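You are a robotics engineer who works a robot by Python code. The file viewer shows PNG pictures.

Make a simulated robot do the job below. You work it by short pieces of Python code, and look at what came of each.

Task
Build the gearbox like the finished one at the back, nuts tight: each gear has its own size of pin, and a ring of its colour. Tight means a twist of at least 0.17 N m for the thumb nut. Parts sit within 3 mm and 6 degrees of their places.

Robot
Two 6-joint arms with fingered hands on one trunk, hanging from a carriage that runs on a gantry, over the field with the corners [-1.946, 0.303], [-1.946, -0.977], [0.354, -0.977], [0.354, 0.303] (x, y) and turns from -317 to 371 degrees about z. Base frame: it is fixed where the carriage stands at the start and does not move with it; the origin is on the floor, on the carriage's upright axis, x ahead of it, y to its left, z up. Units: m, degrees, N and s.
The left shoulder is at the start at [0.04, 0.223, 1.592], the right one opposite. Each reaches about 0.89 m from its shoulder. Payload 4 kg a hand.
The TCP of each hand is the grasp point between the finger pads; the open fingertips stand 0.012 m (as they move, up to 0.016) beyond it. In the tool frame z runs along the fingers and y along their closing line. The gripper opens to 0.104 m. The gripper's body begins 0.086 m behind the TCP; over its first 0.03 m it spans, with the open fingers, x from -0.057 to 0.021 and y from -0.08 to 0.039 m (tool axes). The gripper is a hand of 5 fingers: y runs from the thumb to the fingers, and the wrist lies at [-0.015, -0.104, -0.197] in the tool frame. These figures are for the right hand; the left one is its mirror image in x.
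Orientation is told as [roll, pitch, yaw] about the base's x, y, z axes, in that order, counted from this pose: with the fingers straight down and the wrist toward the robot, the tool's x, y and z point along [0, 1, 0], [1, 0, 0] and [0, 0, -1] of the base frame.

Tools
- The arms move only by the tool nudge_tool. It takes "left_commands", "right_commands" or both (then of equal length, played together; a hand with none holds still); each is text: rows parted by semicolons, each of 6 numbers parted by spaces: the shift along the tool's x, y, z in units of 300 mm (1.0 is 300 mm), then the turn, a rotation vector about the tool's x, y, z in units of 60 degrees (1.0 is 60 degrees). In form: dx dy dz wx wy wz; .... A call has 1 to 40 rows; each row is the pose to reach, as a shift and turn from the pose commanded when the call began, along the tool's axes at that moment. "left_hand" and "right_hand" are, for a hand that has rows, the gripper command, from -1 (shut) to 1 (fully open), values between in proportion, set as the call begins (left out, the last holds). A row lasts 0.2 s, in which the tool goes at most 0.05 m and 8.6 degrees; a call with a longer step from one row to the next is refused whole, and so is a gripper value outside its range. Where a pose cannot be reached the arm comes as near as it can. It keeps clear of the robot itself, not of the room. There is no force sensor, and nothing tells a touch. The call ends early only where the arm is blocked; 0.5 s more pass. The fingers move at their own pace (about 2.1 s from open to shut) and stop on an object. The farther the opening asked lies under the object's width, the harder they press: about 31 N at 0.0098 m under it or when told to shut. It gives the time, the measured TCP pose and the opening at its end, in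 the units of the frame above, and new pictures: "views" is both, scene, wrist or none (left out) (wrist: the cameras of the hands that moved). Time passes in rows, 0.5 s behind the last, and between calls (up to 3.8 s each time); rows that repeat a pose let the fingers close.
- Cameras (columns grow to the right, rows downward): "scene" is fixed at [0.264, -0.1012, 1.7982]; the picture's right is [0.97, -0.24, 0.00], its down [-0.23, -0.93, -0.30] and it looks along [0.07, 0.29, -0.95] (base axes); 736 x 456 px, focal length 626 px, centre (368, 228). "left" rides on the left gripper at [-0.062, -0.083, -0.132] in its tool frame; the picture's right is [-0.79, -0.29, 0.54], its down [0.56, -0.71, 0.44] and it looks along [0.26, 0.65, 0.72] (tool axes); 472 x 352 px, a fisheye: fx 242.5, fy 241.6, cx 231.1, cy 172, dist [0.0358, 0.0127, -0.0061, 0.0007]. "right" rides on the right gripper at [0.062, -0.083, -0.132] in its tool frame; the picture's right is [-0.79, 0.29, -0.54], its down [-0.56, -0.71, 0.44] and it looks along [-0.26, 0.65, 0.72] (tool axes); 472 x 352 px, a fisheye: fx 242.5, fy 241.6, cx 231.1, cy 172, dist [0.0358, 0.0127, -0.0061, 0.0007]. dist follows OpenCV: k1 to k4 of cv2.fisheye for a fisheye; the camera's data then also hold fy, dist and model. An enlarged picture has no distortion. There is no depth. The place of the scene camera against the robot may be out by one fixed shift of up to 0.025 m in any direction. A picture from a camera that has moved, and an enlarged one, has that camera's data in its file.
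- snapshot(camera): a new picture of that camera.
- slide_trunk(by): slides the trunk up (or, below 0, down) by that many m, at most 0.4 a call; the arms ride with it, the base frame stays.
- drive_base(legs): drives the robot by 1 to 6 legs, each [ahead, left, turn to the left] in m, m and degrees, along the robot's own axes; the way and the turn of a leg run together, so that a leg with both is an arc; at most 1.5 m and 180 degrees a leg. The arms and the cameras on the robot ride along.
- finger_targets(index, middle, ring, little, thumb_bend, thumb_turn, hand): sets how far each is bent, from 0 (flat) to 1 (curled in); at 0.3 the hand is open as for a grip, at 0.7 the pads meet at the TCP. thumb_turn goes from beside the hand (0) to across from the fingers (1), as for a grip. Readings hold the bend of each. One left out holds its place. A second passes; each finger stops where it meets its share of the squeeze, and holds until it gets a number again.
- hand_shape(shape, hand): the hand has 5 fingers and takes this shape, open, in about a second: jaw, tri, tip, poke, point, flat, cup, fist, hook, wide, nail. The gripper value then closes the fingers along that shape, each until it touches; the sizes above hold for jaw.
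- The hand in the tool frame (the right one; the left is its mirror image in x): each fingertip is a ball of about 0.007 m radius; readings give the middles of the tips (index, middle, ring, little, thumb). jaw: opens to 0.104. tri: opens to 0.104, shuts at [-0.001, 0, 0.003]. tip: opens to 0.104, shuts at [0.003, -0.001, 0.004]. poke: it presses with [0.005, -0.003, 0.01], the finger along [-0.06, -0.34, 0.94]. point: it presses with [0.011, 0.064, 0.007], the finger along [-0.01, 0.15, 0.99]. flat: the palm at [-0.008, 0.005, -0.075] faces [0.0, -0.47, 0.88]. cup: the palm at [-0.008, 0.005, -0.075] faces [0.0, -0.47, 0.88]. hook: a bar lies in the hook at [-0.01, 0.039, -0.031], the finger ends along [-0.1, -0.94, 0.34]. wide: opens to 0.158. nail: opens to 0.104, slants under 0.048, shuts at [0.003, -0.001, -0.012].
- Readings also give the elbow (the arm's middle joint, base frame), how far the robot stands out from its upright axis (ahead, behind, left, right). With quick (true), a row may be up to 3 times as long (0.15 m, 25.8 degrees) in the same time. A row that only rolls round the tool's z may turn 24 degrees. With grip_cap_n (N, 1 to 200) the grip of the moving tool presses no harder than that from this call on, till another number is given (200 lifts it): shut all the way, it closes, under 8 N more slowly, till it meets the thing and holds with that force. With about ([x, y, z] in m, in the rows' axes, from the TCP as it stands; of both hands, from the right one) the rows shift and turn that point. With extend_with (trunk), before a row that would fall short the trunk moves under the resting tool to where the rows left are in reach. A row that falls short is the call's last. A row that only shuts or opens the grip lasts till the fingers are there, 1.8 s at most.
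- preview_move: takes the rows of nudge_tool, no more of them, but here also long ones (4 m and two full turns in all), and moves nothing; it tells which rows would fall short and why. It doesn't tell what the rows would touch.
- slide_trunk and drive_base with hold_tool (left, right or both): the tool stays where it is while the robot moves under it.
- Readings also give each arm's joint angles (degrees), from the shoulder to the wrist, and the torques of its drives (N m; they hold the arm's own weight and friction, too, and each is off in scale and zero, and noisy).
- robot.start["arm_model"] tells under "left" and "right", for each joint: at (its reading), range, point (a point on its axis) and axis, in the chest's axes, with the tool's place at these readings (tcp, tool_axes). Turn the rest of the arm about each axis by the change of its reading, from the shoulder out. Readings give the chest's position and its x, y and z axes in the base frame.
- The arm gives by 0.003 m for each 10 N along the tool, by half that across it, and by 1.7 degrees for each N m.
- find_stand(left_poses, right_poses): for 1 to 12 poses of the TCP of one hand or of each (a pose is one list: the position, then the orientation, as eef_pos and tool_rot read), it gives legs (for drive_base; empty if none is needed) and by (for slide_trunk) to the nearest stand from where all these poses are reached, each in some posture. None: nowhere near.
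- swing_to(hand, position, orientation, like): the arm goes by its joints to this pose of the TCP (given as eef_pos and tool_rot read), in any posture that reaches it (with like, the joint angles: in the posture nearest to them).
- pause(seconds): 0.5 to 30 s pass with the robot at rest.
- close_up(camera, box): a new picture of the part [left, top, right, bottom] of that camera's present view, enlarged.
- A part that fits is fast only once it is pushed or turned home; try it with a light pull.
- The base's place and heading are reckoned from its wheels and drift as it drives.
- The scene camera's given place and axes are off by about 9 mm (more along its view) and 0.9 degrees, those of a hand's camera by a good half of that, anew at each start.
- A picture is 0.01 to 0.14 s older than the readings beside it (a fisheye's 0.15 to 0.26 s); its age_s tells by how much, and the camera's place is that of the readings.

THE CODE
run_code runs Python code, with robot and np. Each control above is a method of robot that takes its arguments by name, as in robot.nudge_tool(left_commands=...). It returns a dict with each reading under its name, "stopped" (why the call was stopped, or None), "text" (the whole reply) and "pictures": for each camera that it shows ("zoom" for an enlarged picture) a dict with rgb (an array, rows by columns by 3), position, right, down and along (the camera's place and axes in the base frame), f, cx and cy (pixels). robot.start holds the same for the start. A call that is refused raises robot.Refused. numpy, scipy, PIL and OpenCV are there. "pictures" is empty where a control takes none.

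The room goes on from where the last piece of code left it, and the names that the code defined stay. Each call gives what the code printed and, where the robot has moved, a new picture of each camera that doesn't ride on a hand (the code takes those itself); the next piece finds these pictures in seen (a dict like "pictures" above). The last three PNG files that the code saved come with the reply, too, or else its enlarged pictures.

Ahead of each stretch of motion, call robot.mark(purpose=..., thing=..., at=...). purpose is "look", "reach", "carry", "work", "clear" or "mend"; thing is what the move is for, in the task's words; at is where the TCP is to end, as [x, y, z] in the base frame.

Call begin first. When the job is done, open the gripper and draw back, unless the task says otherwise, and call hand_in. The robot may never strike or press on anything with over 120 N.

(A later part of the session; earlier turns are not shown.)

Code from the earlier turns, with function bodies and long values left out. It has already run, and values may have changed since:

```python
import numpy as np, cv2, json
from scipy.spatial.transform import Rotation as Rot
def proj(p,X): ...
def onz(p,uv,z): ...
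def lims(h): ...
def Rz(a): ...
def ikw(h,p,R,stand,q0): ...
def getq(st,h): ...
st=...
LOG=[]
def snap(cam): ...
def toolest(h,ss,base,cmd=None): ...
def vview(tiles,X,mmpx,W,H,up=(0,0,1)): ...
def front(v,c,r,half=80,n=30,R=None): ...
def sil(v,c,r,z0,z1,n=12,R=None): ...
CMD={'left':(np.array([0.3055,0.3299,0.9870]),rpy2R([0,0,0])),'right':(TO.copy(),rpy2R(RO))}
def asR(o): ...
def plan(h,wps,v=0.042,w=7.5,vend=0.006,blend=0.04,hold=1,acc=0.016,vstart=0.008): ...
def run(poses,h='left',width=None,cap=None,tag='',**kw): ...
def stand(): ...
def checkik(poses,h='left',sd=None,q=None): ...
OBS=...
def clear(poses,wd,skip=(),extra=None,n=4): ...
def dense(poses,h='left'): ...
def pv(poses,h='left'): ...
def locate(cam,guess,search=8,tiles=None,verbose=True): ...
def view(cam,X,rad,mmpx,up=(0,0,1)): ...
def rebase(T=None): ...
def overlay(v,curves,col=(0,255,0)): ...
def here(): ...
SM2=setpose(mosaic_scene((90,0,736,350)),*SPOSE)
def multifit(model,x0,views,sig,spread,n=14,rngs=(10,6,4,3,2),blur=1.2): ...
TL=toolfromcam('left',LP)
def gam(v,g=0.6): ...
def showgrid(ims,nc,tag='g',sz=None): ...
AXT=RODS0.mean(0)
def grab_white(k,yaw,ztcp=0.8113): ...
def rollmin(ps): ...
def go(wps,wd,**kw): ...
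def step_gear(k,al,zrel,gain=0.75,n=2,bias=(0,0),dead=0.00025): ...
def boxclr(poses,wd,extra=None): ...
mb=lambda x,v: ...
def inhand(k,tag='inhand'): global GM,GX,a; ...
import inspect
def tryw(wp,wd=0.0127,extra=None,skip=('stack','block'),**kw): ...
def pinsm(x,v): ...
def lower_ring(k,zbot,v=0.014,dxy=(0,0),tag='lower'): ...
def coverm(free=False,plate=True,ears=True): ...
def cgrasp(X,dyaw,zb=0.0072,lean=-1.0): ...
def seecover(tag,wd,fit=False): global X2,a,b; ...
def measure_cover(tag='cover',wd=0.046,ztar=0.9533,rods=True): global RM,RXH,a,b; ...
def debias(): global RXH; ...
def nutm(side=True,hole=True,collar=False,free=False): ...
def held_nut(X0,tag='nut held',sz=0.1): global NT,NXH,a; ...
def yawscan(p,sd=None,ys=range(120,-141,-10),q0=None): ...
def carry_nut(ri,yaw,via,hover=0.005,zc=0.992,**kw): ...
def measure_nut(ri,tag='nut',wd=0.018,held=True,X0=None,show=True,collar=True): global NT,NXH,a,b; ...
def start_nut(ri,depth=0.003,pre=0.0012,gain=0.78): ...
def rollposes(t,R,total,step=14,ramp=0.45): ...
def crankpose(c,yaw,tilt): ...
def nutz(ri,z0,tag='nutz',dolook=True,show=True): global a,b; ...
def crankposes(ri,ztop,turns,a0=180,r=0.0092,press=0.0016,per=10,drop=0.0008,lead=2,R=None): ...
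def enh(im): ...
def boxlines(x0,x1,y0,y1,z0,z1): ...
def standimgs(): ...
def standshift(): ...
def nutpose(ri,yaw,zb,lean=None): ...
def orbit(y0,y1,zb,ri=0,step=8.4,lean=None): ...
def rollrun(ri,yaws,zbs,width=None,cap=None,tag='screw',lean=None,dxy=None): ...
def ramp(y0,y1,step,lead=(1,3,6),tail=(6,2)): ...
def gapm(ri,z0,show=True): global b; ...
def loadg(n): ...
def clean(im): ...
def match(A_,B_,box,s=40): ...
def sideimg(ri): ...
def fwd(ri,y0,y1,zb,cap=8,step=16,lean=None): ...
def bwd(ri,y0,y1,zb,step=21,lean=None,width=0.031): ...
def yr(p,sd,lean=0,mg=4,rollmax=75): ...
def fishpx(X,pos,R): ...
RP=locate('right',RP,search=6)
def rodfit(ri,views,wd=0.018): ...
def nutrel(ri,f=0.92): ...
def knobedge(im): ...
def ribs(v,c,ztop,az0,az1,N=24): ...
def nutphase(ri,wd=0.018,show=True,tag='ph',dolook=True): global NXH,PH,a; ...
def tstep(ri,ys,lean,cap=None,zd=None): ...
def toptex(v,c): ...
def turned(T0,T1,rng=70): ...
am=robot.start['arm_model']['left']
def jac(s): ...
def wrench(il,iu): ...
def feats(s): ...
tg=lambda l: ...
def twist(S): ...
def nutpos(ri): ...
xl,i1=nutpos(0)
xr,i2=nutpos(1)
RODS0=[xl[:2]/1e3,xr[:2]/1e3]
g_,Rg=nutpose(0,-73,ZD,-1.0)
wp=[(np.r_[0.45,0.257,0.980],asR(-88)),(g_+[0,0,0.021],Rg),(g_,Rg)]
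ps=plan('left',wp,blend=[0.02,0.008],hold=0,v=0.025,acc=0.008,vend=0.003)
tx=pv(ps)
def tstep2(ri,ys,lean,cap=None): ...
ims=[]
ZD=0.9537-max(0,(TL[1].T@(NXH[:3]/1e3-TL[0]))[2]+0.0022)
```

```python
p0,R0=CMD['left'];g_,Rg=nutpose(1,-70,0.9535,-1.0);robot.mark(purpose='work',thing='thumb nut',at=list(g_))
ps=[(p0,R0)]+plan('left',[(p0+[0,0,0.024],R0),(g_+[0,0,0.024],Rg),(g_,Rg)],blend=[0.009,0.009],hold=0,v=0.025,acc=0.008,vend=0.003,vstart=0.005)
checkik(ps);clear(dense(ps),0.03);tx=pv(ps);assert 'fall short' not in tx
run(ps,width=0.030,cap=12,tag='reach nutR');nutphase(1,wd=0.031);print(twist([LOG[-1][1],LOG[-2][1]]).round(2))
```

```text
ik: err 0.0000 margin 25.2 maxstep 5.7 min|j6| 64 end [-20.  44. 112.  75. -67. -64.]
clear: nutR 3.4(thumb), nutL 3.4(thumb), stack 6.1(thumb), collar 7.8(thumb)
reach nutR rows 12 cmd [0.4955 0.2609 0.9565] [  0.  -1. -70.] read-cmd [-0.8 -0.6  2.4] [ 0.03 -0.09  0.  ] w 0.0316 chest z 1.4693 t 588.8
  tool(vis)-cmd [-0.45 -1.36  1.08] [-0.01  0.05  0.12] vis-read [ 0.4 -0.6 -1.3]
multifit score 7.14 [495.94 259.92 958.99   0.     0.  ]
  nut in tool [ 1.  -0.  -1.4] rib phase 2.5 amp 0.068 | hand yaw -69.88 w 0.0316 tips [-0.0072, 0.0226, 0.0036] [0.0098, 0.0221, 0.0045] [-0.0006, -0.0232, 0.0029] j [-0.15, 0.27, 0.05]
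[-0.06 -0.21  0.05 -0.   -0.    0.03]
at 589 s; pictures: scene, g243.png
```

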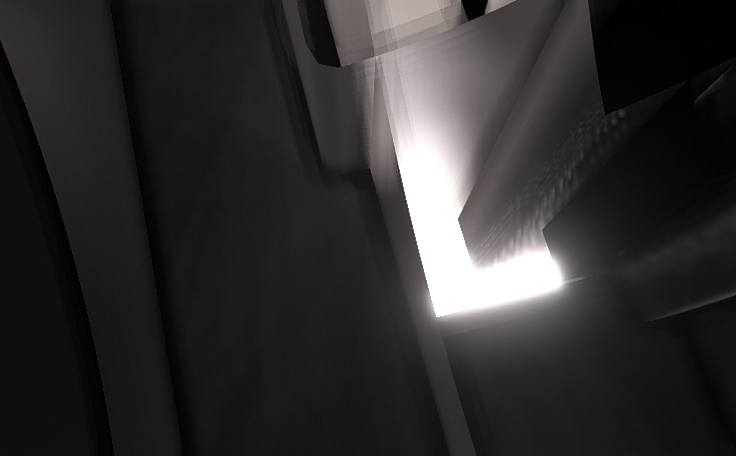

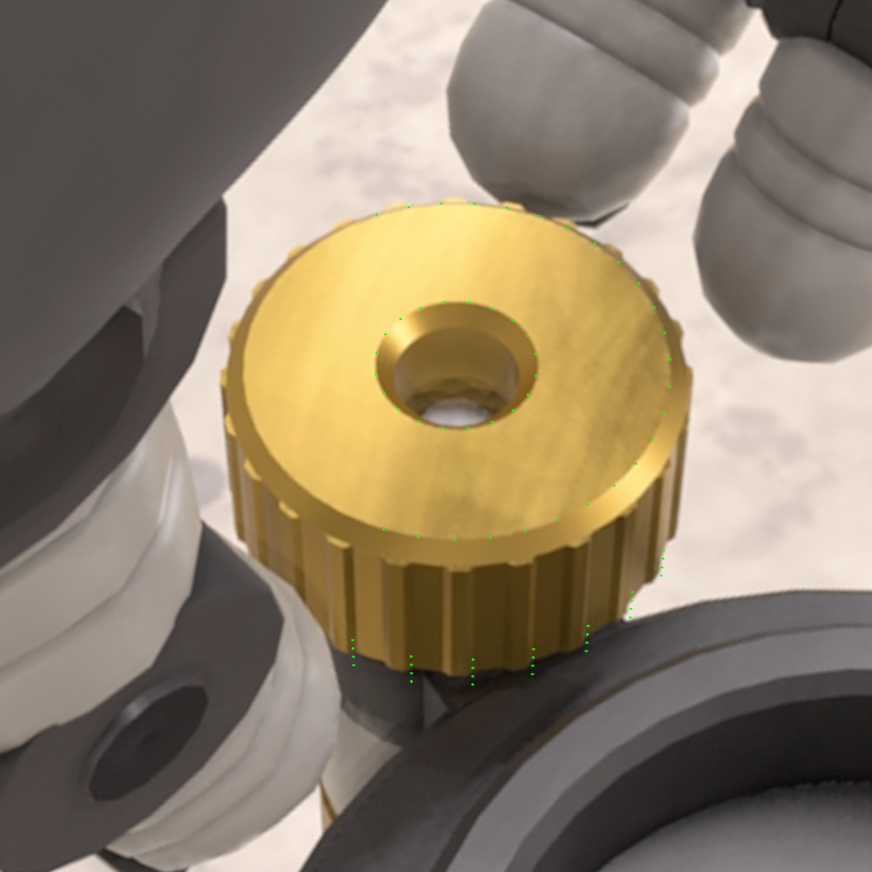

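```python
RODS0[1]=np.array([0.4961,0.2608]);ZD=0.9526;ims=[]
for ys,cap in (([-70,-70.5,-72,-76,-82,-86,-88],24),([-91,-95,-97],None)):
    im,tw=tstep2(1,ys,-1.0,cap);ims.append(im)
    if tw>=0.25 or st['left_fingertips'][4][0]<-0.0035: break
showgrid(ims,2)
```

```text
tighten rows 7 read-cmd [2.2 0.8 1. ] [-0.09 -0.2   0.  ] w 0.0134 chest 1.4693 t 591.1 None
  tool(vis)-cmd [ 1.42 -1.02  0.92] [-0.06 -0.18  0.07] vis-read [-0.8 -1.8 -0.1]
multifit score 7.14 [495.84 260.09 958.99   0.     0.  ]
  nut in tool [-1.4 -0.8 -2.5] rib phase 12.7 amp 0.040 | hand yaw -87.93 w 0.0134 tips [-0.0068, 0.0148, 0.0053] [0.0099, 0.0123, 0.0027] [-0.0008, -0.0167, 0.003] j [-0.19, 0.16, -0.09]
  side cam moved [ 0.1 -0.4  0.1]
  stand shift (mm, right/down): foot [0.12 0.17] rings [-0.08  0.36]
  F [ 0.6 -0.  -2.5] TWIST 0.08
tighten rows 3 read-cmd [2.7 1.1 1. ] [-0.01 -0.1   0.5 ] w 0.0138 chest 1.4679 t 592.6 None
  tool(vis)-cmd [ 1.75 -0.81  0.96] [-0.04 -0.19  0.55] vis-read [-0.8 -1.8 -0. ]
multifit score 6.91 [495.74 260.06 958.99   0.     0.  ]
  nut in tool [-1.8 -0.2 -2.4] rib phase 11.0 amp 0.056 | hand yaw -96.46 w 0.0137 tips [-0.0068, 0.0155, 0.0042] [0.0099, 0.0123, 0.0027] [-0.0031, -0.0162, 0.0022] j [0.2, -1.2, 0.02]
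  side cam moved [ 0.7 -0.3  0.4]
  stand shift (mm, right/down): foot [0.05 0.  ] rings [-0.14  0.3 ]
  F [-4.8  0.4  0.8] TWIST 0.27
at 593 s; pictures: scene, g244.png
```

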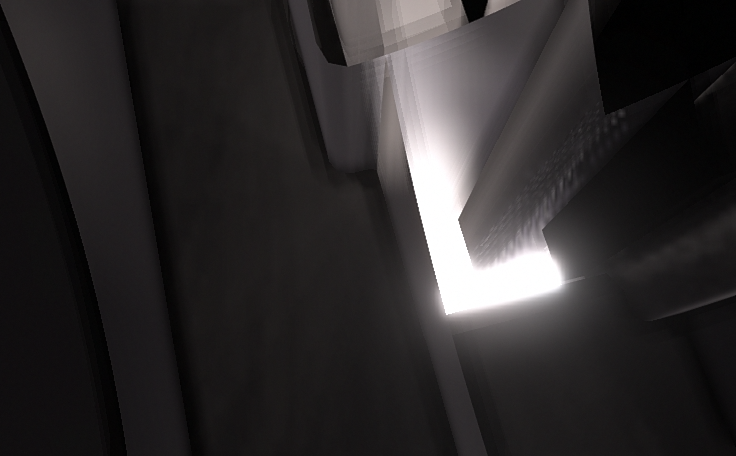

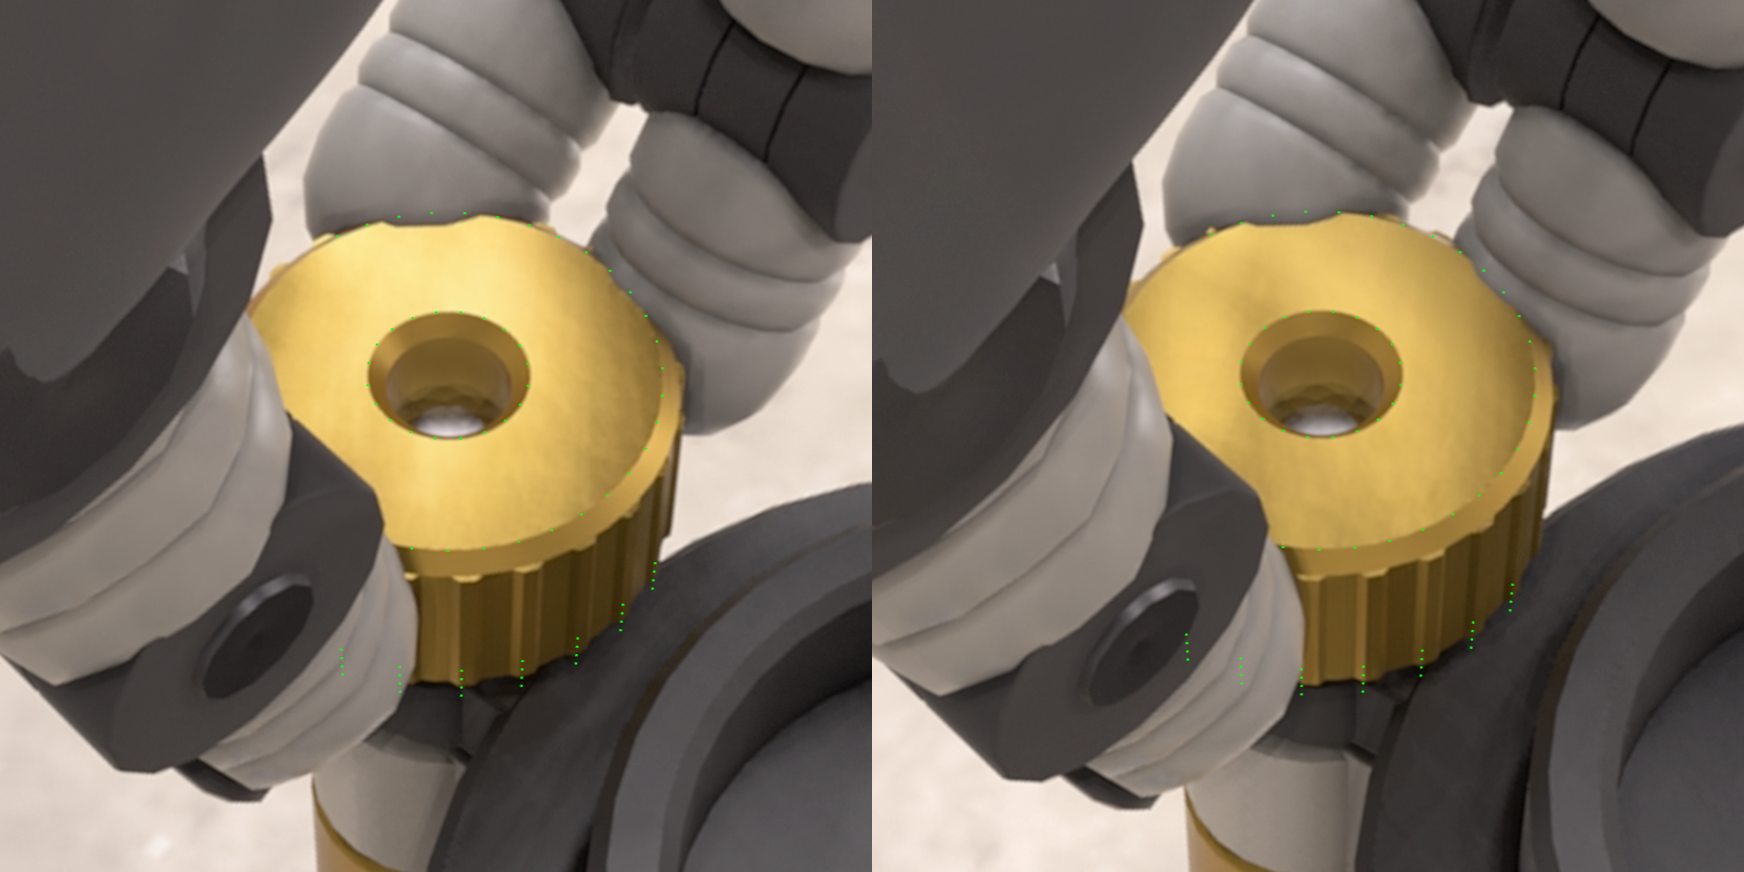

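```python
print(st['time'],st['left_gripper_width'],stand())
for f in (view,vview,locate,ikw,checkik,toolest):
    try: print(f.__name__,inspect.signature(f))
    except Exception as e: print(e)
ims=[]
for cam in ('right','left'):
    s=snap(cam);ims.append(cv2.resize(s['rgb'],None,fx=1.8,fy=1.8,interpolation=cv2.INTER_CUBIC))
try:
    v=view('right',np.array([0.045,0.429,0.82]),(0.09,0.06),0.22);ims.append(gam(overlay(v,[]),0.8))
except Exception as e: print('no view',e)
print(type(SM2),{k_:(getattr(v_,'shape',v_)) for k_,v_ in SM2.items()} if isinstance(SM2,dict) else '')
showgrid(ims,2)
```

```text
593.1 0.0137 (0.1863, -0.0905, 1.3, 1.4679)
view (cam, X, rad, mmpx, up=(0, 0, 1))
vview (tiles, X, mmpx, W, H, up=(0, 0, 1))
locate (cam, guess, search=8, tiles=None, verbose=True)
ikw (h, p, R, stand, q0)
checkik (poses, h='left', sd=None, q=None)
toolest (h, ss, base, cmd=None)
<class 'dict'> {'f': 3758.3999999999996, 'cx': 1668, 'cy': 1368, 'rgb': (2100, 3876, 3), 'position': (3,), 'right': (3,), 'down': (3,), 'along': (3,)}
at 593 s; pictures: g245.png
```

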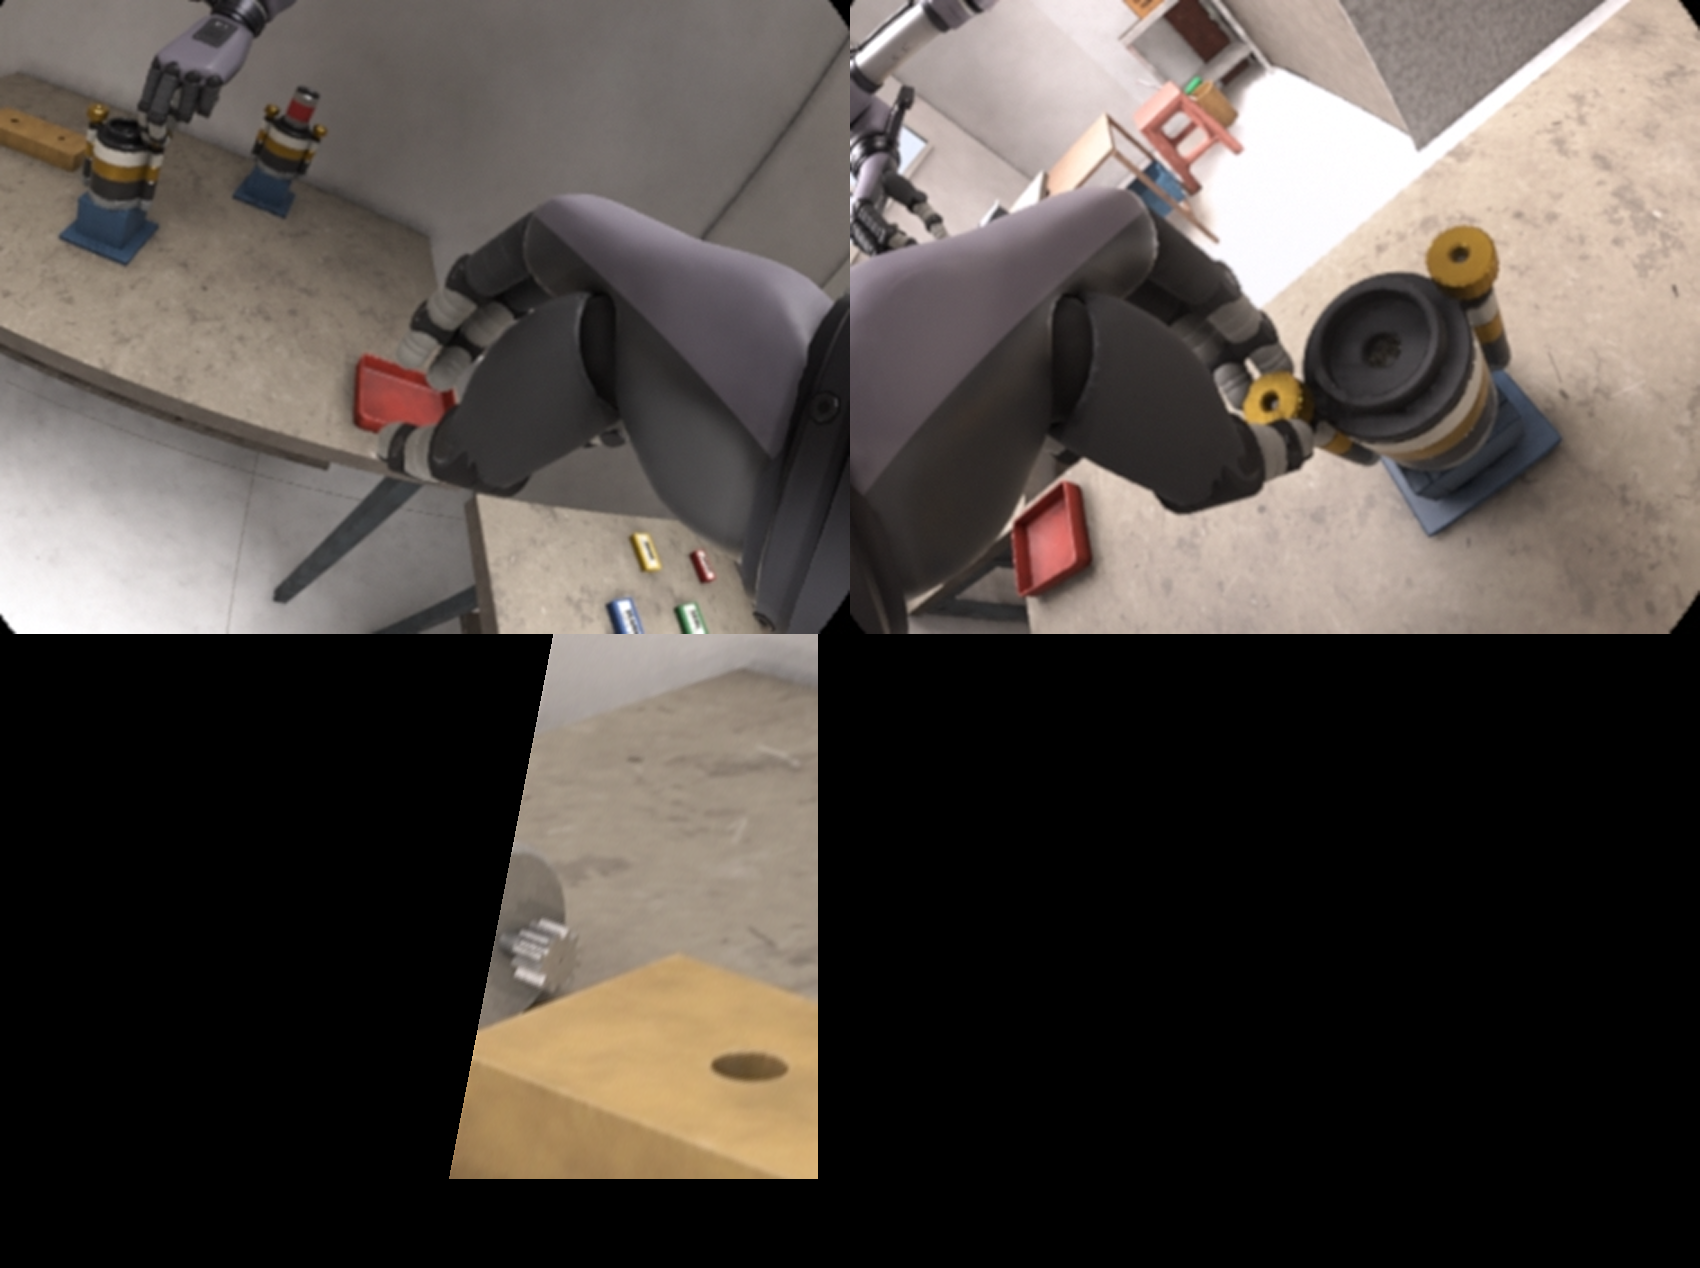

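```python
M=SM2;uv=np.asarray(proj(M,np.array([[0.045,0.429,0.82]])))[0];print(uv,M['position'])
u,v_=int(uv[0]),int(uv[1]);crop=M['rgb'][max(0,v_-330):v_+330,max(0,u-400):u+500]
im0=robot.start['pictures']['scene']['rgb']
showgrid([gam(crop,0.8),cv2.resize(im0,None,fx=1.22,fy=1.22,interpolation=cv2.INTER_CUBIC),cv2.resize(gam(M['rgb'],0.8),None,fx=0.23,fy=0.23,interpolation=cv2.INTER_AREA)],2)
print(max(0,u-400),max(0,v_-330))
```

```text
[469.8488 706.775 ] [ 0.2467 -0.1201  1.7878]
69 376
at 593 s; pictures: g246.png
```

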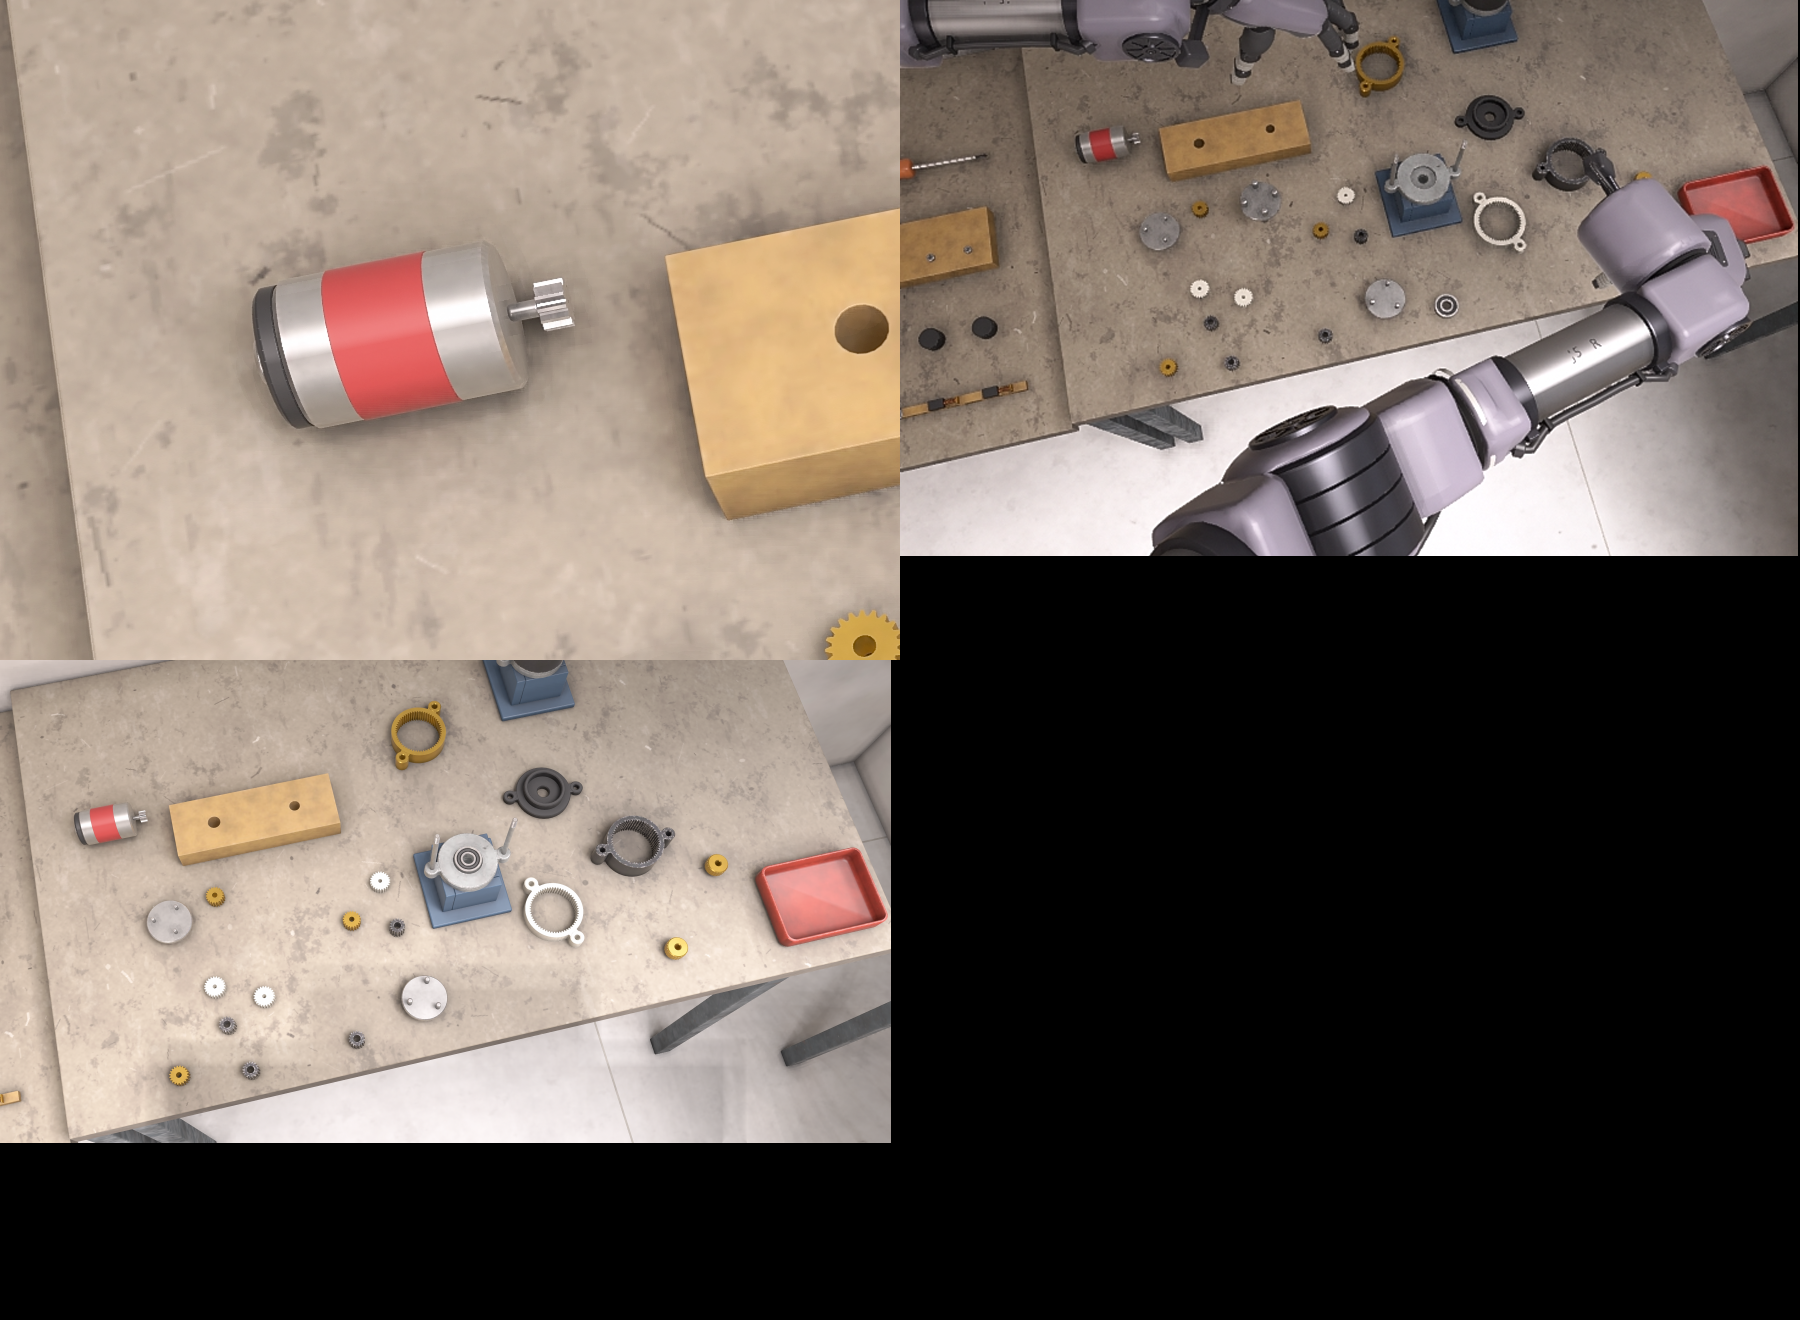

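```python
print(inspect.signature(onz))
def ray_z(v,uv,z):
    d=np.array(v['along'])+np.array(v['right'])*(uv[0]-v['cx'])/v['f']+np.array(v['down'])*(uv[1]-v['cy'])/v['f'];p=np.array(v['position']);return p+d*(z-p[2])/d[2]
print('table far edge',ray_z(M,(12/0.23,30/0.23),0.8004),ray_z(M,(160/0.23,1/0.23),0.8004),'left edge',ray_z(M,(69+50,376+330),0.8004))
print('block',ray_z(M,(69+667,376+256),0.835),ray_z(M,(69+707,376+477),0.835),ray_z(M,(69+729,376+519),0.8004))
def axR(az,el):
    """columns: two radial directions and the motor's axis (towards the pinion)"""
    d=np.array([np.cos(np.radians(el))*np.cos(np.radians(az)),np.cos(np.radians(el))*np.sin(np.radians(az)),np.sin(np.radians(el))]);e1=np.cross([0,0,1.],d);e1/=np.linalg.norm(e1);return np.stack([e1,np.cross(d,e1),d],1)
def cylcurves(v,F,R,G,pin=True,rear=True,frontedge=True,half=65):
    r,l0,l1,lc,le,p0,p1,rp=np.array(G)/1e3;d=R[:,2];cs=[]
    cs+=sil(v,F,r,-lc+0.003,-0.003,26,R)
    cs+=[front(v,F-d*l0,r,half,24,R),front(v,F-d*l1,r,half,24,R)]
    if rear: cs+=[front(v,F-d*lc,r-0.001,half,24,R)]
    if pin: cs+=sil(v,F,rp,p0+0.001,p1-0.001,8,R)+[front(v,F+d*p1,rp-0.0005,60,10,R),front(v,F+d*p0,rp-0.0005,60,10,R)]
    return cs
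G0=np.array([21,17,47,61.5,68,10,18,6.6])
def mlie(x,v): return cylcurves(v,np.r_[x[:2]/1e3,0.8004+x[3]/1e3],axR(x[2],0),x[3:11])
F0=ray_z(M,(69+510,376+313),0.8214);print(F0)
V=dict(M);xm=multifit(mlie,np.r_[F0[:2]*1e3,0,G0],[V],[3,3,4,1,3,3,3,.01,2,2,1],[1,1,1,.2,1,1,1,.001,1,1,.2],n=10,rngs=(12,8,5,3,2));print(xm.round(2))
im=gam(overlay(V,mlie(xm,V)),0.8)[v_-160:v_+170,u-220:u+260];showgrid([cv2.resize(im,None,fx=3,fy=3,interpolation=cv2.INTER_CUBIC)],1)
```

```text
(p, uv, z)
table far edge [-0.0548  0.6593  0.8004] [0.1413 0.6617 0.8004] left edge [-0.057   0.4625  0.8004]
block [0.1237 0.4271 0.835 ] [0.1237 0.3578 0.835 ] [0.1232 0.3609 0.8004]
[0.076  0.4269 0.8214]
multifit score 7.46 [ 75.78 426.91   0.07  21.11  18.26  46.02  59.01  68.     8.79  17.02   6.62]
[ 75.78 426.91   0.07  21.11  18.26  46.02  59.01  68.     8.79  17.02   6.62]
at 593 s; pictures: g247.png
```

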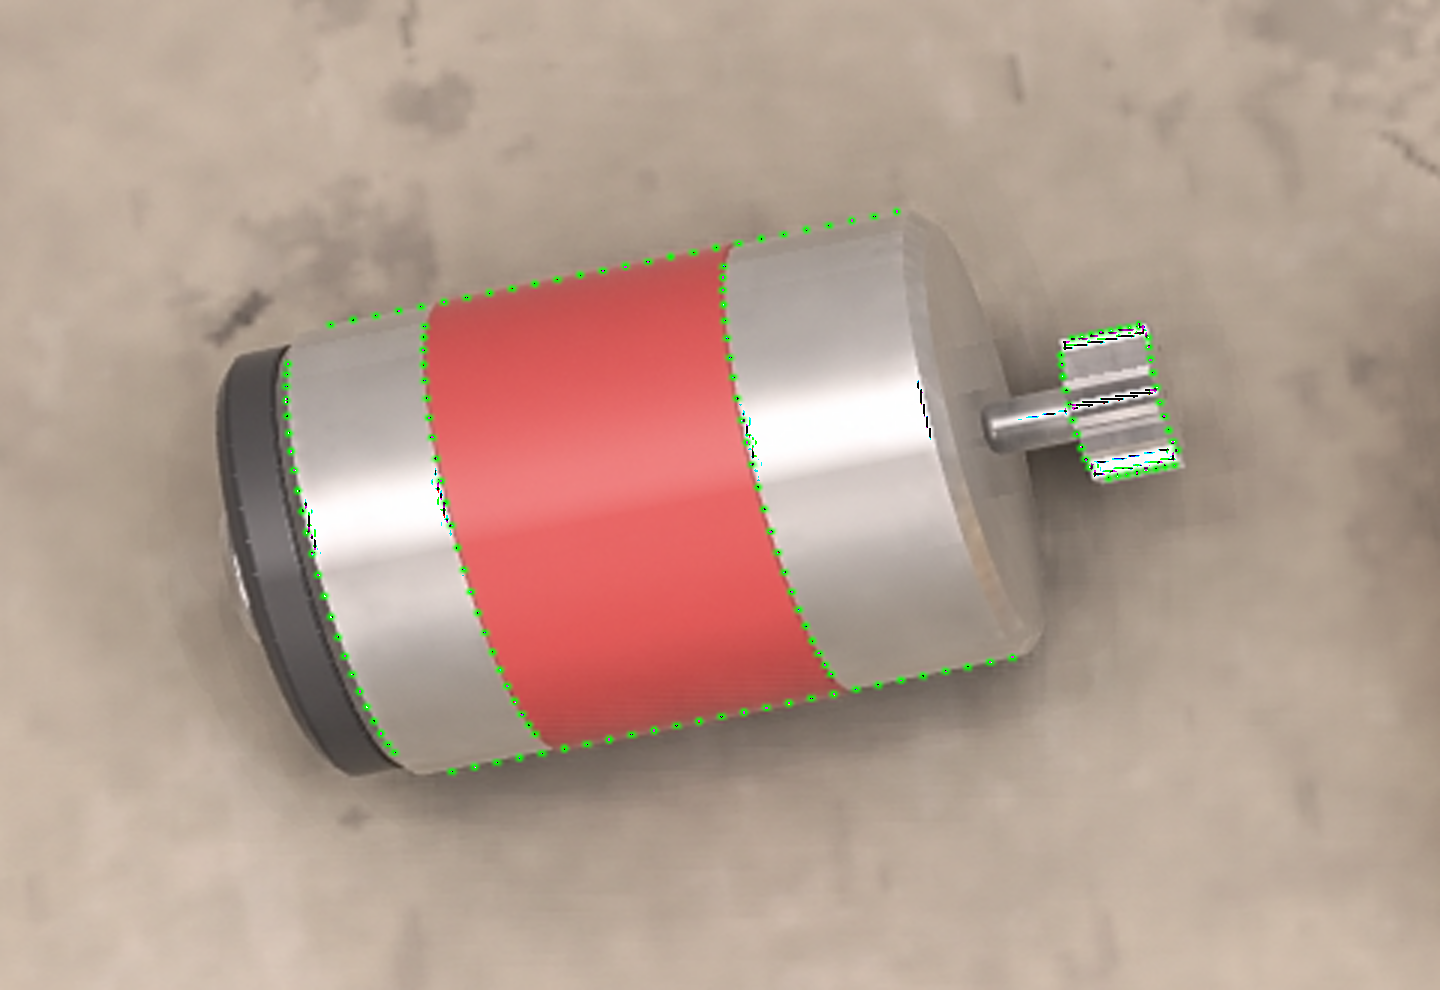

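```python
import time
MF=np.array([0.0758,0.4269,0.8214]);MD=np.array([1.,0,0]);MG=np.array([21.05,18.26,46.0,59.0,68,8.8,17.0,6.7]);SG=0.036
def mgrasp(F,d,n,gam_,cfg,s=None):
    s=SG if s is None else s;g=np.radians(gam_);z=np.cos(g)*d+np.sin(g)*n;x=(np.sin(g)*d-np.cos(g)*n)*cfg;R=np.stack([x,np.cross(z,x),z],1)
    return F-d*s-R@np.array([0.0005,-0.0005,0.002]),R
def pickpose(gam_,rho,cfg):
    n=Rot.from_rotvec(MD*np.radians(rho)).apply([0,0,-1.]);return mgrasp(MF,MD,n,gam_,cfg)
def placepose(gam_,az,cfg,dz=0):
    n=np.array([np.cos(np.radians(az)),np.sin(np.radians(az)),0]);return mgrasp(np.r_[AXT,0.941+dz],np.array([0,0,-1.]),n,gam_,cfg)
LL=lims('left');SEEDS=[np.array(q,float) for q in ([-10,20,90,0,-50,0],[-20,40,80,80,-60,-70],[0,10,80,-60,-60,70],[-20,30,80,90,40,-90],[0,20,90,-90,20,0],[0,20,90,90,20,0])]
def bestik(t,R,sd):
    best=(-99,None)
    for q0 in SEEDS:
        q,e=ikw('left',t,R,sd,q0)
        if e<5e-4:
            mg=min((q-LL[:,0]).min(),(LL[:,1]-q).min(),q[1]+9+5,q[2]-12)
            if mg>best[0]: best=(mg,q)
    return best
t0=time.time();sd0=stand()
for cfg in (1,-1):
    for gm in (45,60,75,90):
        o=[]
        for az in range(0,360,30):
            mg,q=bestik(*placepose(gm,az,cfg),sd0)
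            if mg>5: o.append('%d(m%.0f r%.0f f%.0f w%.0f)'%(az,mg,q[1],q[3],q[4]))
        p=[]
        for rho in (-18,0,18):
            for zc in (1.468,1.40):
                mg,q=bestik(*pickpose(gm,rho,cfg),sd0[:3]+(zc,))
                if mg>0: p.append('rho%d z%.2f m%.0f %s'%(rho,zc,mg,q.round(0)))
        print('cfg',cfg,'gam',gm,'PLACE',o,'\n     PICK',p)
print(time.time()-t0)
```

```text
cfg 1 gam 45 PLACE ['0(m13 r20 f141 w61)', '30(m12 r-2 f125 w80)', '60(m7 r-7 f116 w106)', '210(m15 r40 f94 w-100)', '240(m44 r46 f-68 w71)', '270(m25 r49 f-45 w35)', '300(m12 r63 f134 w16)', '330(m15 r23 f-60 w-21)'] 
     PICK []
cfg 1 gam 60 PLACE ['0(m19 r13 f120 w46)', '30(m6 r-8 f107 w66)', '240(m35 r48 f118 w-80)', '270(m33 r42 f-41 w54)', '300(m18 r34 f-9 w21)', '330(m15 r33 f-111 w-24)'] 
     PICK ['rho0 z1.40 m3 [-63.  39.  42. -28.  77. -40.]', 'rho18 z1.47 m7 [-59.  32.  45. -26.  55. -51.]']
cfg 1 gam 75 PLACE ['0(m18 r4 f87 w38)', '240(m19 r41 f119 w-96)', '270(m16 r49 f148 w-62)', '300(m25 r29 f-11 w40)', '330(m19 r32 f-136 w-35)'] 
     PICK ['rho0 z1.47 m16 [-47.  37.  28. -48.  74. -26.]', 'rho18 z1.47 m1 [-65.  36.  58. -38.  40. -26.]']
cfg 1 gam 90 PLACE ['0(m12 r-2 f53 w44)', '270(m15 r41 f149 w-81)', '300(m33 r24 f-11 w59)', '330(m25 r12 f20 w41)'] 
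     PICK ['rho-18 z1.40 m13 [-44.  45.  25. -62.  96.  -9.]', 'rho0 z1.47 m16 [-50.  41.  38. -59.  68.  -4.]', 'rho18 z1.47 m2 [-64.  42.  62. -59.  37.   6.]']
cfg -1 gam 45 PLACE ['0(m16 r50 f-47 w29)', '30(m14 r37 f-62 w3)', '60(m17 r3 f-26 w-23)', '150(m7 r-0 f121 w108)', '300(m17 r46 f-84 w98)', '330(m31 r52 f-61 w63)'] 
     PICK ['rho-18 z1.47 m10 [-56.  19.  49.  35.  42.  96.]', 'rho0 z1.47 m15 [ -49.   23.   27. -139.  -60.  -87.]', 'rho18 z1.47 m13 [-39.  11.  25.  51.  71.  63.]', 'rho18 z1.40 m3 [-63.  15.  69.  66.  61.  44.]']
cfg -1 gam 60 PLACE ['0(m16 r40 f-33 w34)', '30(m15 r19 f-17 w7)', '60(m20 r10 f-94 w-20)', '150(m6 r-6 f106 w109)', '300(m12 r43 f-77 w103)', '330(m31 r47 f-51 w68)'] 
     PICK ['rho0 z1.47 m5 [ -61.   26.   51. -121.  -40. -112.]', 'rho18 z1.47 m9 [-57.  15.  67.  80.  52.  24.]']
cfg -1 gam 75 PLACE ['0(m20 r32 f-25 w47)', '30(m17 r13 f-4 w22)', '60(m22 r10 f-123 w-31)', '90(m5 r-9 f-108 w-50)', '300(m8 r45 f119 w-104)', '330(m35 r40 f-46 w79)'] 
     PICK ['rho18 z1.47 m4 [-62.  20.  83. 109.  51.  -9.]']
cfg -1 gam 90 PLACE ['0(m27 r26 f-22 w63)', '30(m22 r9 f-3 w41)', '60(m23 r9 f-139 w-45)', '90(m7 r-7 f-122 w-61)', '330(m22 r34 f-44 w93)'] 
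     PICK ['rho18 z1.47 m4 [-62.  24.  90. 132.  59. -33.]']
8.61504864692688
at 593 s; pictures: none, as the robot has not moved
```

```python
JS=(0,1,3,4,5,6);AP=np.array(am['point'],float)[list(JS)];AA=np.array(am['axis'],float)[list(JS)];AA/=np.linalg.norm(AA,axis=1)[:,None];AT=np.array(am['at'])[list(JS)]
KK=np.array([[[0,-w[2],w[1]],[w[2],0,-w[0]],[-w[1],w[0],0]] for w in AA]);KK2=KK@KK;TCP0=np.array(am['tcp']);TA0=np.array(am['tool_axes']).T;I3=np.eye(3)
def fkj(q):
    th=np.radians(q-AT);Rs=I3+np.sin(th)[:,None,None]*KK+(1-np.cos(th))[:,None,None]*KK2;R=I3;p=np.zeros(3);P=np.empty((6,3));A_=np.empty((6,3))
    for i in range(6):
        P[i]=R@AP[i]+p;A_[i]=R@AA[i];R=R@Rs[i];p=P[i]-R@AP[i]
    t=R@TCP0+p;d=t-P
    J=np.vstack([A_[:,1]*d[:,2]-A_[:,2]*d[:,1],A_[:,2]*d[:,0]-A_[:,0]*d[:,2],A_[:,0]*d[:,1]-A_[:,1]*d[:,0],0.2*A_.T]);return t,R@TA0,J,P
def fik(t,R,sd,q,it=8):
    H=Rz(sd[2]);tl=H.T@(t-[sd[0],sd[1],sd[3]]);Rl=H.T@R;q=q.copy()
    for k_ in range(it):
        t1,R1,J,P=fkj(q);E=Rl@R1.T;e=np.r_[tl-t1,0.1*np.array([E[2,1]-E[1,2],E[0,2]-E[2,0],E[1,0]-E[0,1]])];n=np.linalg.norm(e)
        if n<3e-4: break
        q=np.clip(q+np.clip(np.degrees(np.linalg.solve(J.T@J+1e-5*np.eye(6),J.T@e)),-20,20),LL[:,0],LL[:,1])
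    return q,n,P@H.T+[sd[0],sd[1],sd[3]]
def leg(A_,B_,sd,q,n=10):
    rv=Rot.from_matrix(B_[1]@A_[1].T).as_rotvec();n=max(3,int(np.degrees(np.linalg.norm(rv))/10),int(np.linalg.norm(B_[0]-A_[0])/0.05));Q=[q];ymax=0
    for u_ in np.linspace(0,1,n+1)[1:]:
        q,e,P=fik(A_[0]+(B_[0]-A_[0])*u_,Rot.from_rotvec(rv*u_).as_matrix()@A_[1],sd,q)
        if e>1e-3 or np.abs(q-Q[-1]).max()>28: return None
        Q.append(q);ymax=max(ymax,P[2:,1].max())
    Q=np.array(Q);mg=min((Q-LL[:,0]).min(),(LL[:,1]-Q).min(),Q[:,1].min()+14,Q[:,2].min()-12)
    return q,mg,np.abs(Q[:,4]).min(),np.abs(np.diff(Q,axis=0)).sum(),ymax,np.degrees(np.linalg.norm(rv))
qn=np.array(getq(st,'left'),float);tn,Rn=CMD['left'];t0=time.time();RES=[]
for sx,sy,hd,zc in [(x_,y_,1.3,z_) for x_ in(0.1863,0.08,-0.02,-0.12) for y_ in(-0.09,0.0,0.09) for z_ in (1.468,1.40)]:
    sd=(sx,sy,hd,zc);S=(tn+[sx-sd0[0],sy-sd0[1],0.03+max(0,zc-sd0[3])],Rn);qs,e,_=fik(S[0],S[1],sd,qn)
    for cfg in(1,-1):
        for gm in((45,60,75) if cfg==1 else (75,90)):
            for rho in(-15,0,15):
                G_=pickpose(gm,rho,cfg);Gp=(G_[0]+[0,0,0.07],G_[1]);l1=leg(S,Gp,sd,qs)
                if not l1 or l1[1]<5: continue
                l2=leg(Gp,G_,sd,l1[0])
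                if not l2 or l2[1]<8 or l2[2]<22: continue
                for az in range(0,360,30):
                    Pl=placepose(gm,az,cfg);Pp=(Pl[0]+[0,0,0.05],Pl[1]);l3=leg(Gp,Pp,sd,l1[0])
                    if not l3 or l3[1]<5: continue
                    l4=leg(Pp,Pl,sd,l3[0])
                    if not l4 or l4[1]<8 or l4[2]<22: continue
                    RES.append((l1[3]+l3[3],sd,cfg,gm,rho,az,min(l1[1],l2[1],l3[1],l4[1]),min(l1[2],l3[2]),max(l1[4],l3[4]),l1[5],l3[5],l2[0].round(0),l4[0].round(0)))
    if time.time()-t0>100: print('cut at',sd);break
print(time.time()-t0,len(RES))
for r_ in sorted(RES,key=lambda r_:r_[0])[:30]: print('%.0f'%r_[0],r_[1],'cfg',r_[2],'gam',r_[3],'rho',r_[4],'az',r_[5],'mg %.0f w %.0f ymax %.2f rot %.0f %.0f'%r_[6:11],r_[11],r_[12])
```

```text
1.253631830215454 17
434 (-0.12, 0.09, 1.3, 1.468) cfg 1 gam 75 rho 0 az 270 mg 17 w 44 ymax 0.57 rot 17 120 [ -38.   33.  102.   75.  -53. -114.] [ 24.  13.  52.  96. -60. -17.]
461 (-0.12, 0.09, 1.3, 1.468) cfg 1 gam 75 rho 15 az 270 mg 18 w 56 ymax 0.55 rot 22 129 [ -40.   22.  109.   44.  -55. -103.] [ 24.  13.  52.  96. -60. -17.]
476 (-0.12, 0.09, 1.3, 1.468) cfg 1 gam 75 rho -15 az 270 mg 23 w 51 ymax 0.59 rot 22 112 [ -32.   38.   88.  102.  -62. -131.] [ 24.  13.  52.  96. -60. -17.]
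477 (-0.12, 0.09, 1.3, 1.468) cfg 1 gam 75 rho 0 az 300 mg 17 w 28 ymax 0.57 rot 17 139 [ -38.   33.  102.   75.  -53. -114.] [  3.   5.  82.  76. -25.   6.]
488 (-0.12, 0.09, 1.3, 1.468) cfg 1 gam 75 rho 15 az 300 mg 17 w 28 ymax 0.55 rot 22 149 [ -40.   22.  109.   44.  -55. -103.] [  3.   5.  82.  76. -25.   6.]
507 (-0.12, 0.09, 1.3, 1.468) cfg 1 gam 60 rho 15 az 270 mg 11 w 36 ymax 0.56 rot 34 129 [ -46.   24.  108.   54.  -38. -120.] [ 18.  11.  71.  72. -57.  -4.]
511 (-0.12, 0.0, 1.3, 1.468) cfg 1 gam 75 rho 15 az 300 mg 12 w 27 ymax 0.52 rot 22 149 [ -41.   39.  102.   62.  -47. -107.] [  5.  18.  76.  96. -27.  -2.]
527 (-0.12, 0.09, 1.3, 1.468) cfg 1 gam 60 rho 0 az 270 mg 11 w 28 ymax 0.59 rot 31 120 [ -43.   35.  101.   91.  -40. -138.] [ 18.  11.  71.  72. -57.  -4.]
530 (-0.12, 0.09, 1.3, 1.468) cfg 1 gam 60 rho 15 az 300 mg 11 w 36 ymax 0.56 rot 34 149 [ -46.   24.  108.   54.  -38. -120.] [  3.  -1.  88.  36. -32.  29.]
537 (-0.12, 0.09, 1.3, 1.468) cfg 1 gam 75 rho -15 az 300 mg 17 w 28 ymax 0.59 rot 22 129 [ -32.   38.   88.  102.  -62. -131.] [  3.   5.  82.  76. -25.   6.]
561 (-0.12, 0.09, 1.3, 1.468) cfg 1 gam 60 rho 0 az 300 mg 11 w 28 ymax 0.59 rot 31 139 [ -43.   35.  101.   91.  -40. -138.] [  3.  -1.  88.  36. -32.  29.]
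567 (-0.12, 0.0, 1.3, 1.468) cfg 1 gam 75 rho 0 az 300 mg 16 w 27 ymax 0.54 rot 17 139 [ -36.   45.   90.   95.  -53. -127.] [  5.  18.  76.  96. -27.  -2.]
577 (-0.12, -0.09, 1.3, 1.468) cfg 1 gam 75 rho 15 az 300 mg 10 w 26 ymax 0.52 rot 22 149 [ -37.   49.   89.   84.  -45. -122.] [ 11.  28.  62. 117. -35. -16.]
585 (-0.12, 0.0, 1.3, 1.468) cfg 1 gam 75 rho -15 az 300 mg 24 w 27 ymax 0.58 rot 22 129 [ -25.   44.   70.  112.  -71. -142.] [  5.  18.  76.  96. -27.  -2.]
594 (-0.12, -0.09, 1.3, 1.468) cfg 1 gam 75 rho 0 az 300 mg 22 w 30 ymax 0.54 rot 17 139 [ -27.   50.   71.  106.  -62. -142.] [ 11.  28.  62. 117. -35. -16.]
597 (-0.02, 0.0, 1.3, 1.468) cfg 1 gam 75 rho -15 az 270 mg 11 w 46 ymax 0.58 rot 22 112 [ -39.   46.   72.  121.  -67. -154.] [  6.  27.  69. 111. -61. -17.]
602 (-0.12, -0.09, 1.3, 1.468) cfg 1 gam 75 rho -15 az 300 mg 14 w 30 ymax 0.58 rot 22 129 [  -4.   44.   35.  106.  -89. -158.] [ 11.  28.  62. 117. -35. -16.]
at 593 s; pictures: none, as the robot has not moved
```

```python
SG=0.044;RES=[]
for sx,sy,zc in [(x_,y_,z_) for x_ in(-0.03,-0.06,-0.09,-0.12,-0.16) for y_ in(0.0,0.03,0.06,0.09,0.12) for z_ in (1.468,)]:
    sd=(sx,sy,1.3,zc);S=(tn+[sx-sd0[0],sy-sd0[1],0.035],Rn);qs,e,_=fik(S[0],S[1],sd,qn);best=None
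    for gm in(70,75,80):
        for rho in(-10,-5,0):
            G_=pickpose(gm,rho,1);Gp=(G_[0]+[0,0,0.07],G_[1]);l1=leg(S,Gp,sd,qs)
            if not l1: continue
            l2=leg(Gp,G_,sd,l1[0])
            if not l2: continue
            for az in (270,280,290):
                Pl=placepose(gm,az,1);Pp=(Pl[0]+[0,0,0.05],Pl[1]);l3=leg(Gp,Pp,sd,l1[0])
                if not l3: continue
                l4=leg(Pp,Pl,sd,l3[0])
                if not l4: continue
                mg=min(l1[1],l2[1],l3[1],l4[1],min(l1[2],l2[2],l3[2],l4[2])-18,l4[0][2]-40)
                if best is None or mg>best[0]: best=(mg,gm,rho,az,l2[0].round(0),l4[0].round(0))
    if best: print((sx,sy),'mg %.0f'%best[0],*best[1:])
s=snap('right');im=cv2.resize(s['rgb'],None,fx=2.5,fy=2.5,interpolation=cv2.INTER_CUBIC)
for (sx,sy),col in (((-0.06,0.06),(0,255,0)),((-0.12,0.09),(255,0,0)),((-0.09,0.03),(0,0,255))):
    off=np.array([sx-sd0[0],sy-sd0[1],0])
    for X_ in ((0.41,0.26,0.955),(0.496,0.261,0.955),(0.453,0.261,0.95),(0.453,0.261,1.01),(0.04,0.427,0.82)):
        u1,v1=fishpx(X_,RP[0]+off,RP[1]);cv2.circle(im,(int(u1*2.5),int(v1*2.5)),6,col,2)
showgrid([im],1)
```

```text
(-0.03, 0.0) mg 8 80 -10 270 [ -41.   48.   80.  113.  -61. -143.] [ 10.  26.  63. 115. -65. -19.]
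(-0.03, 0.03) mg 7 80 -10 270 [ -44.   46.   86.  109.  -58. -138.] [  8.  24.  68. 112. -62. -16.]
(-0.03, 0.06) mg 6 80 -10 270 [ -45.   43.   92.  104.  -55. -134.] [  6.  21.  72. 108. -59. -14.]
(-0.03, 0.09) mg 6 80 -10 270 [ -46.   40.   96.   98.  -54. -130.] [  5.  17.  76. 104. -58. -12.]
(-0.03, 0.12) mg 7 80 -10 270 [ -47.   35.  100.   92.  -54. -126.] [  4.  14.  78.  99. -56. -10.]
(-0.06, 0.0) mg 13 80 -10 270 [ -37.   47.   80.  110.  -63. -139.] [ 17.  25.  54. 112. -67. -20.]
(-0.06, 0.03) mg 12 80 -10 270 [ -40.   45.   86.  106.  -60. -135.] [ 14.  22.  60. 110. -64. -17.]
(-0.06, 0.06) mg 11 80 -10 270 [ -41.   42.   91.  101.  -57. -130.] [ 12.  19.  65. 106. -61. -15.]
(-0.06, 0.09) mg 11 80 -10 270 [ -42.   39.   96.   96.  -56. -126.] [ 11.  16.  68. 103. -59. -13.]
(-0.06, 0.12) mg 11 80 -10 270 [ -43.   35.  100.   89.  -56. -122.] [ 10.  13.  71.  99. -57. -11.]
(-0.09, 0.0) mg 18 80 -10 280 [ -33.   46.   80.  107.  -65. -135.] [ 14.  23.  59. 113. -55. -18.]
(-0.09, 0.03) mg 17 80 -10 280 [ -35.   44.   86.  103.  -62. -131.] [ 12.  20.  64. 110. -52. -15.]
(-0.09, 0.06) mg 16 80 -10 280 [ -37.   41.   91.   99.  -60. -127.] [ 11.  17.  68. 106. -50. -13.]
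(-0.09, 0.09) mg 16 80 -10 270 [ -38.   38.   95.   93.  -59. -123.] [ 17.  15.  59. 102. -61. -16.]
(-0.09, 0.12) mg 17 80 -10 270 [ -39.   34.   99.   87.  -59. -119.] [ 16.  12.  63.  99. -59. -14.]
(-0.12, 0.0) mg 21 80 -10 290 [ -28.   45.   78.  104.  -67. -132.] [ 13.  21.  63. 113. -43. -16.]
(-0.12, 0.03) mg 20 75 -10 280 [ -33.   43.   84.  105.  -60. -135.] [ 17.  19.  62. 101. -51. -12.]
(-0.12, 0.06) mg 19 75 -10 280 [ -35.   41.   90.  101.  -58. -130.] [ 15.  16.  66.  96. -49. -10.]
(-0.12, 0.09) mg 22 80 -10 280 [ -34.   37.   94.   91.  -62. -120.] [ 16.  13.  63. 101. -49. -13.]
(-0.12, 0.12) mg 22 80 -10 280 [ -34.   33.   98.   85.  -62. -117.] [ 15.  10.  65.  97. -47. -12.]
(-0.16, 0.0) mg 22 70 -10 290 [ -26.   44.   76.  109.  -63. -141.] [ 18.  18.  64.  91. -41.  -5.]
(-0.16, 0.03) mg 21 75 0 290 [ -32.   40.   93.   86.  -55. -120.] [ 18.  16.  62.  97. -40.  -9.]
(-0.16, 0.06) mg 20 75 0 290 [ -33.   36.   97.   79.  -56. -116.] [ 17.  12.  65.  92. -38.  -6.]
(-0.16, 0.09) mg 22 70 -10 280 [ -32.   36.   92.   96.  -56. -129.] [ 21.  10.  62.  84. -47.  -6.]
(-0.16, 0.12) mg 21 70 0 280 [ -36.   28.  104.   70.  -53. -115.] [ 20.   7.  64.  80. -46.  -4.]
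at 593 s; pictures: g248.png
```

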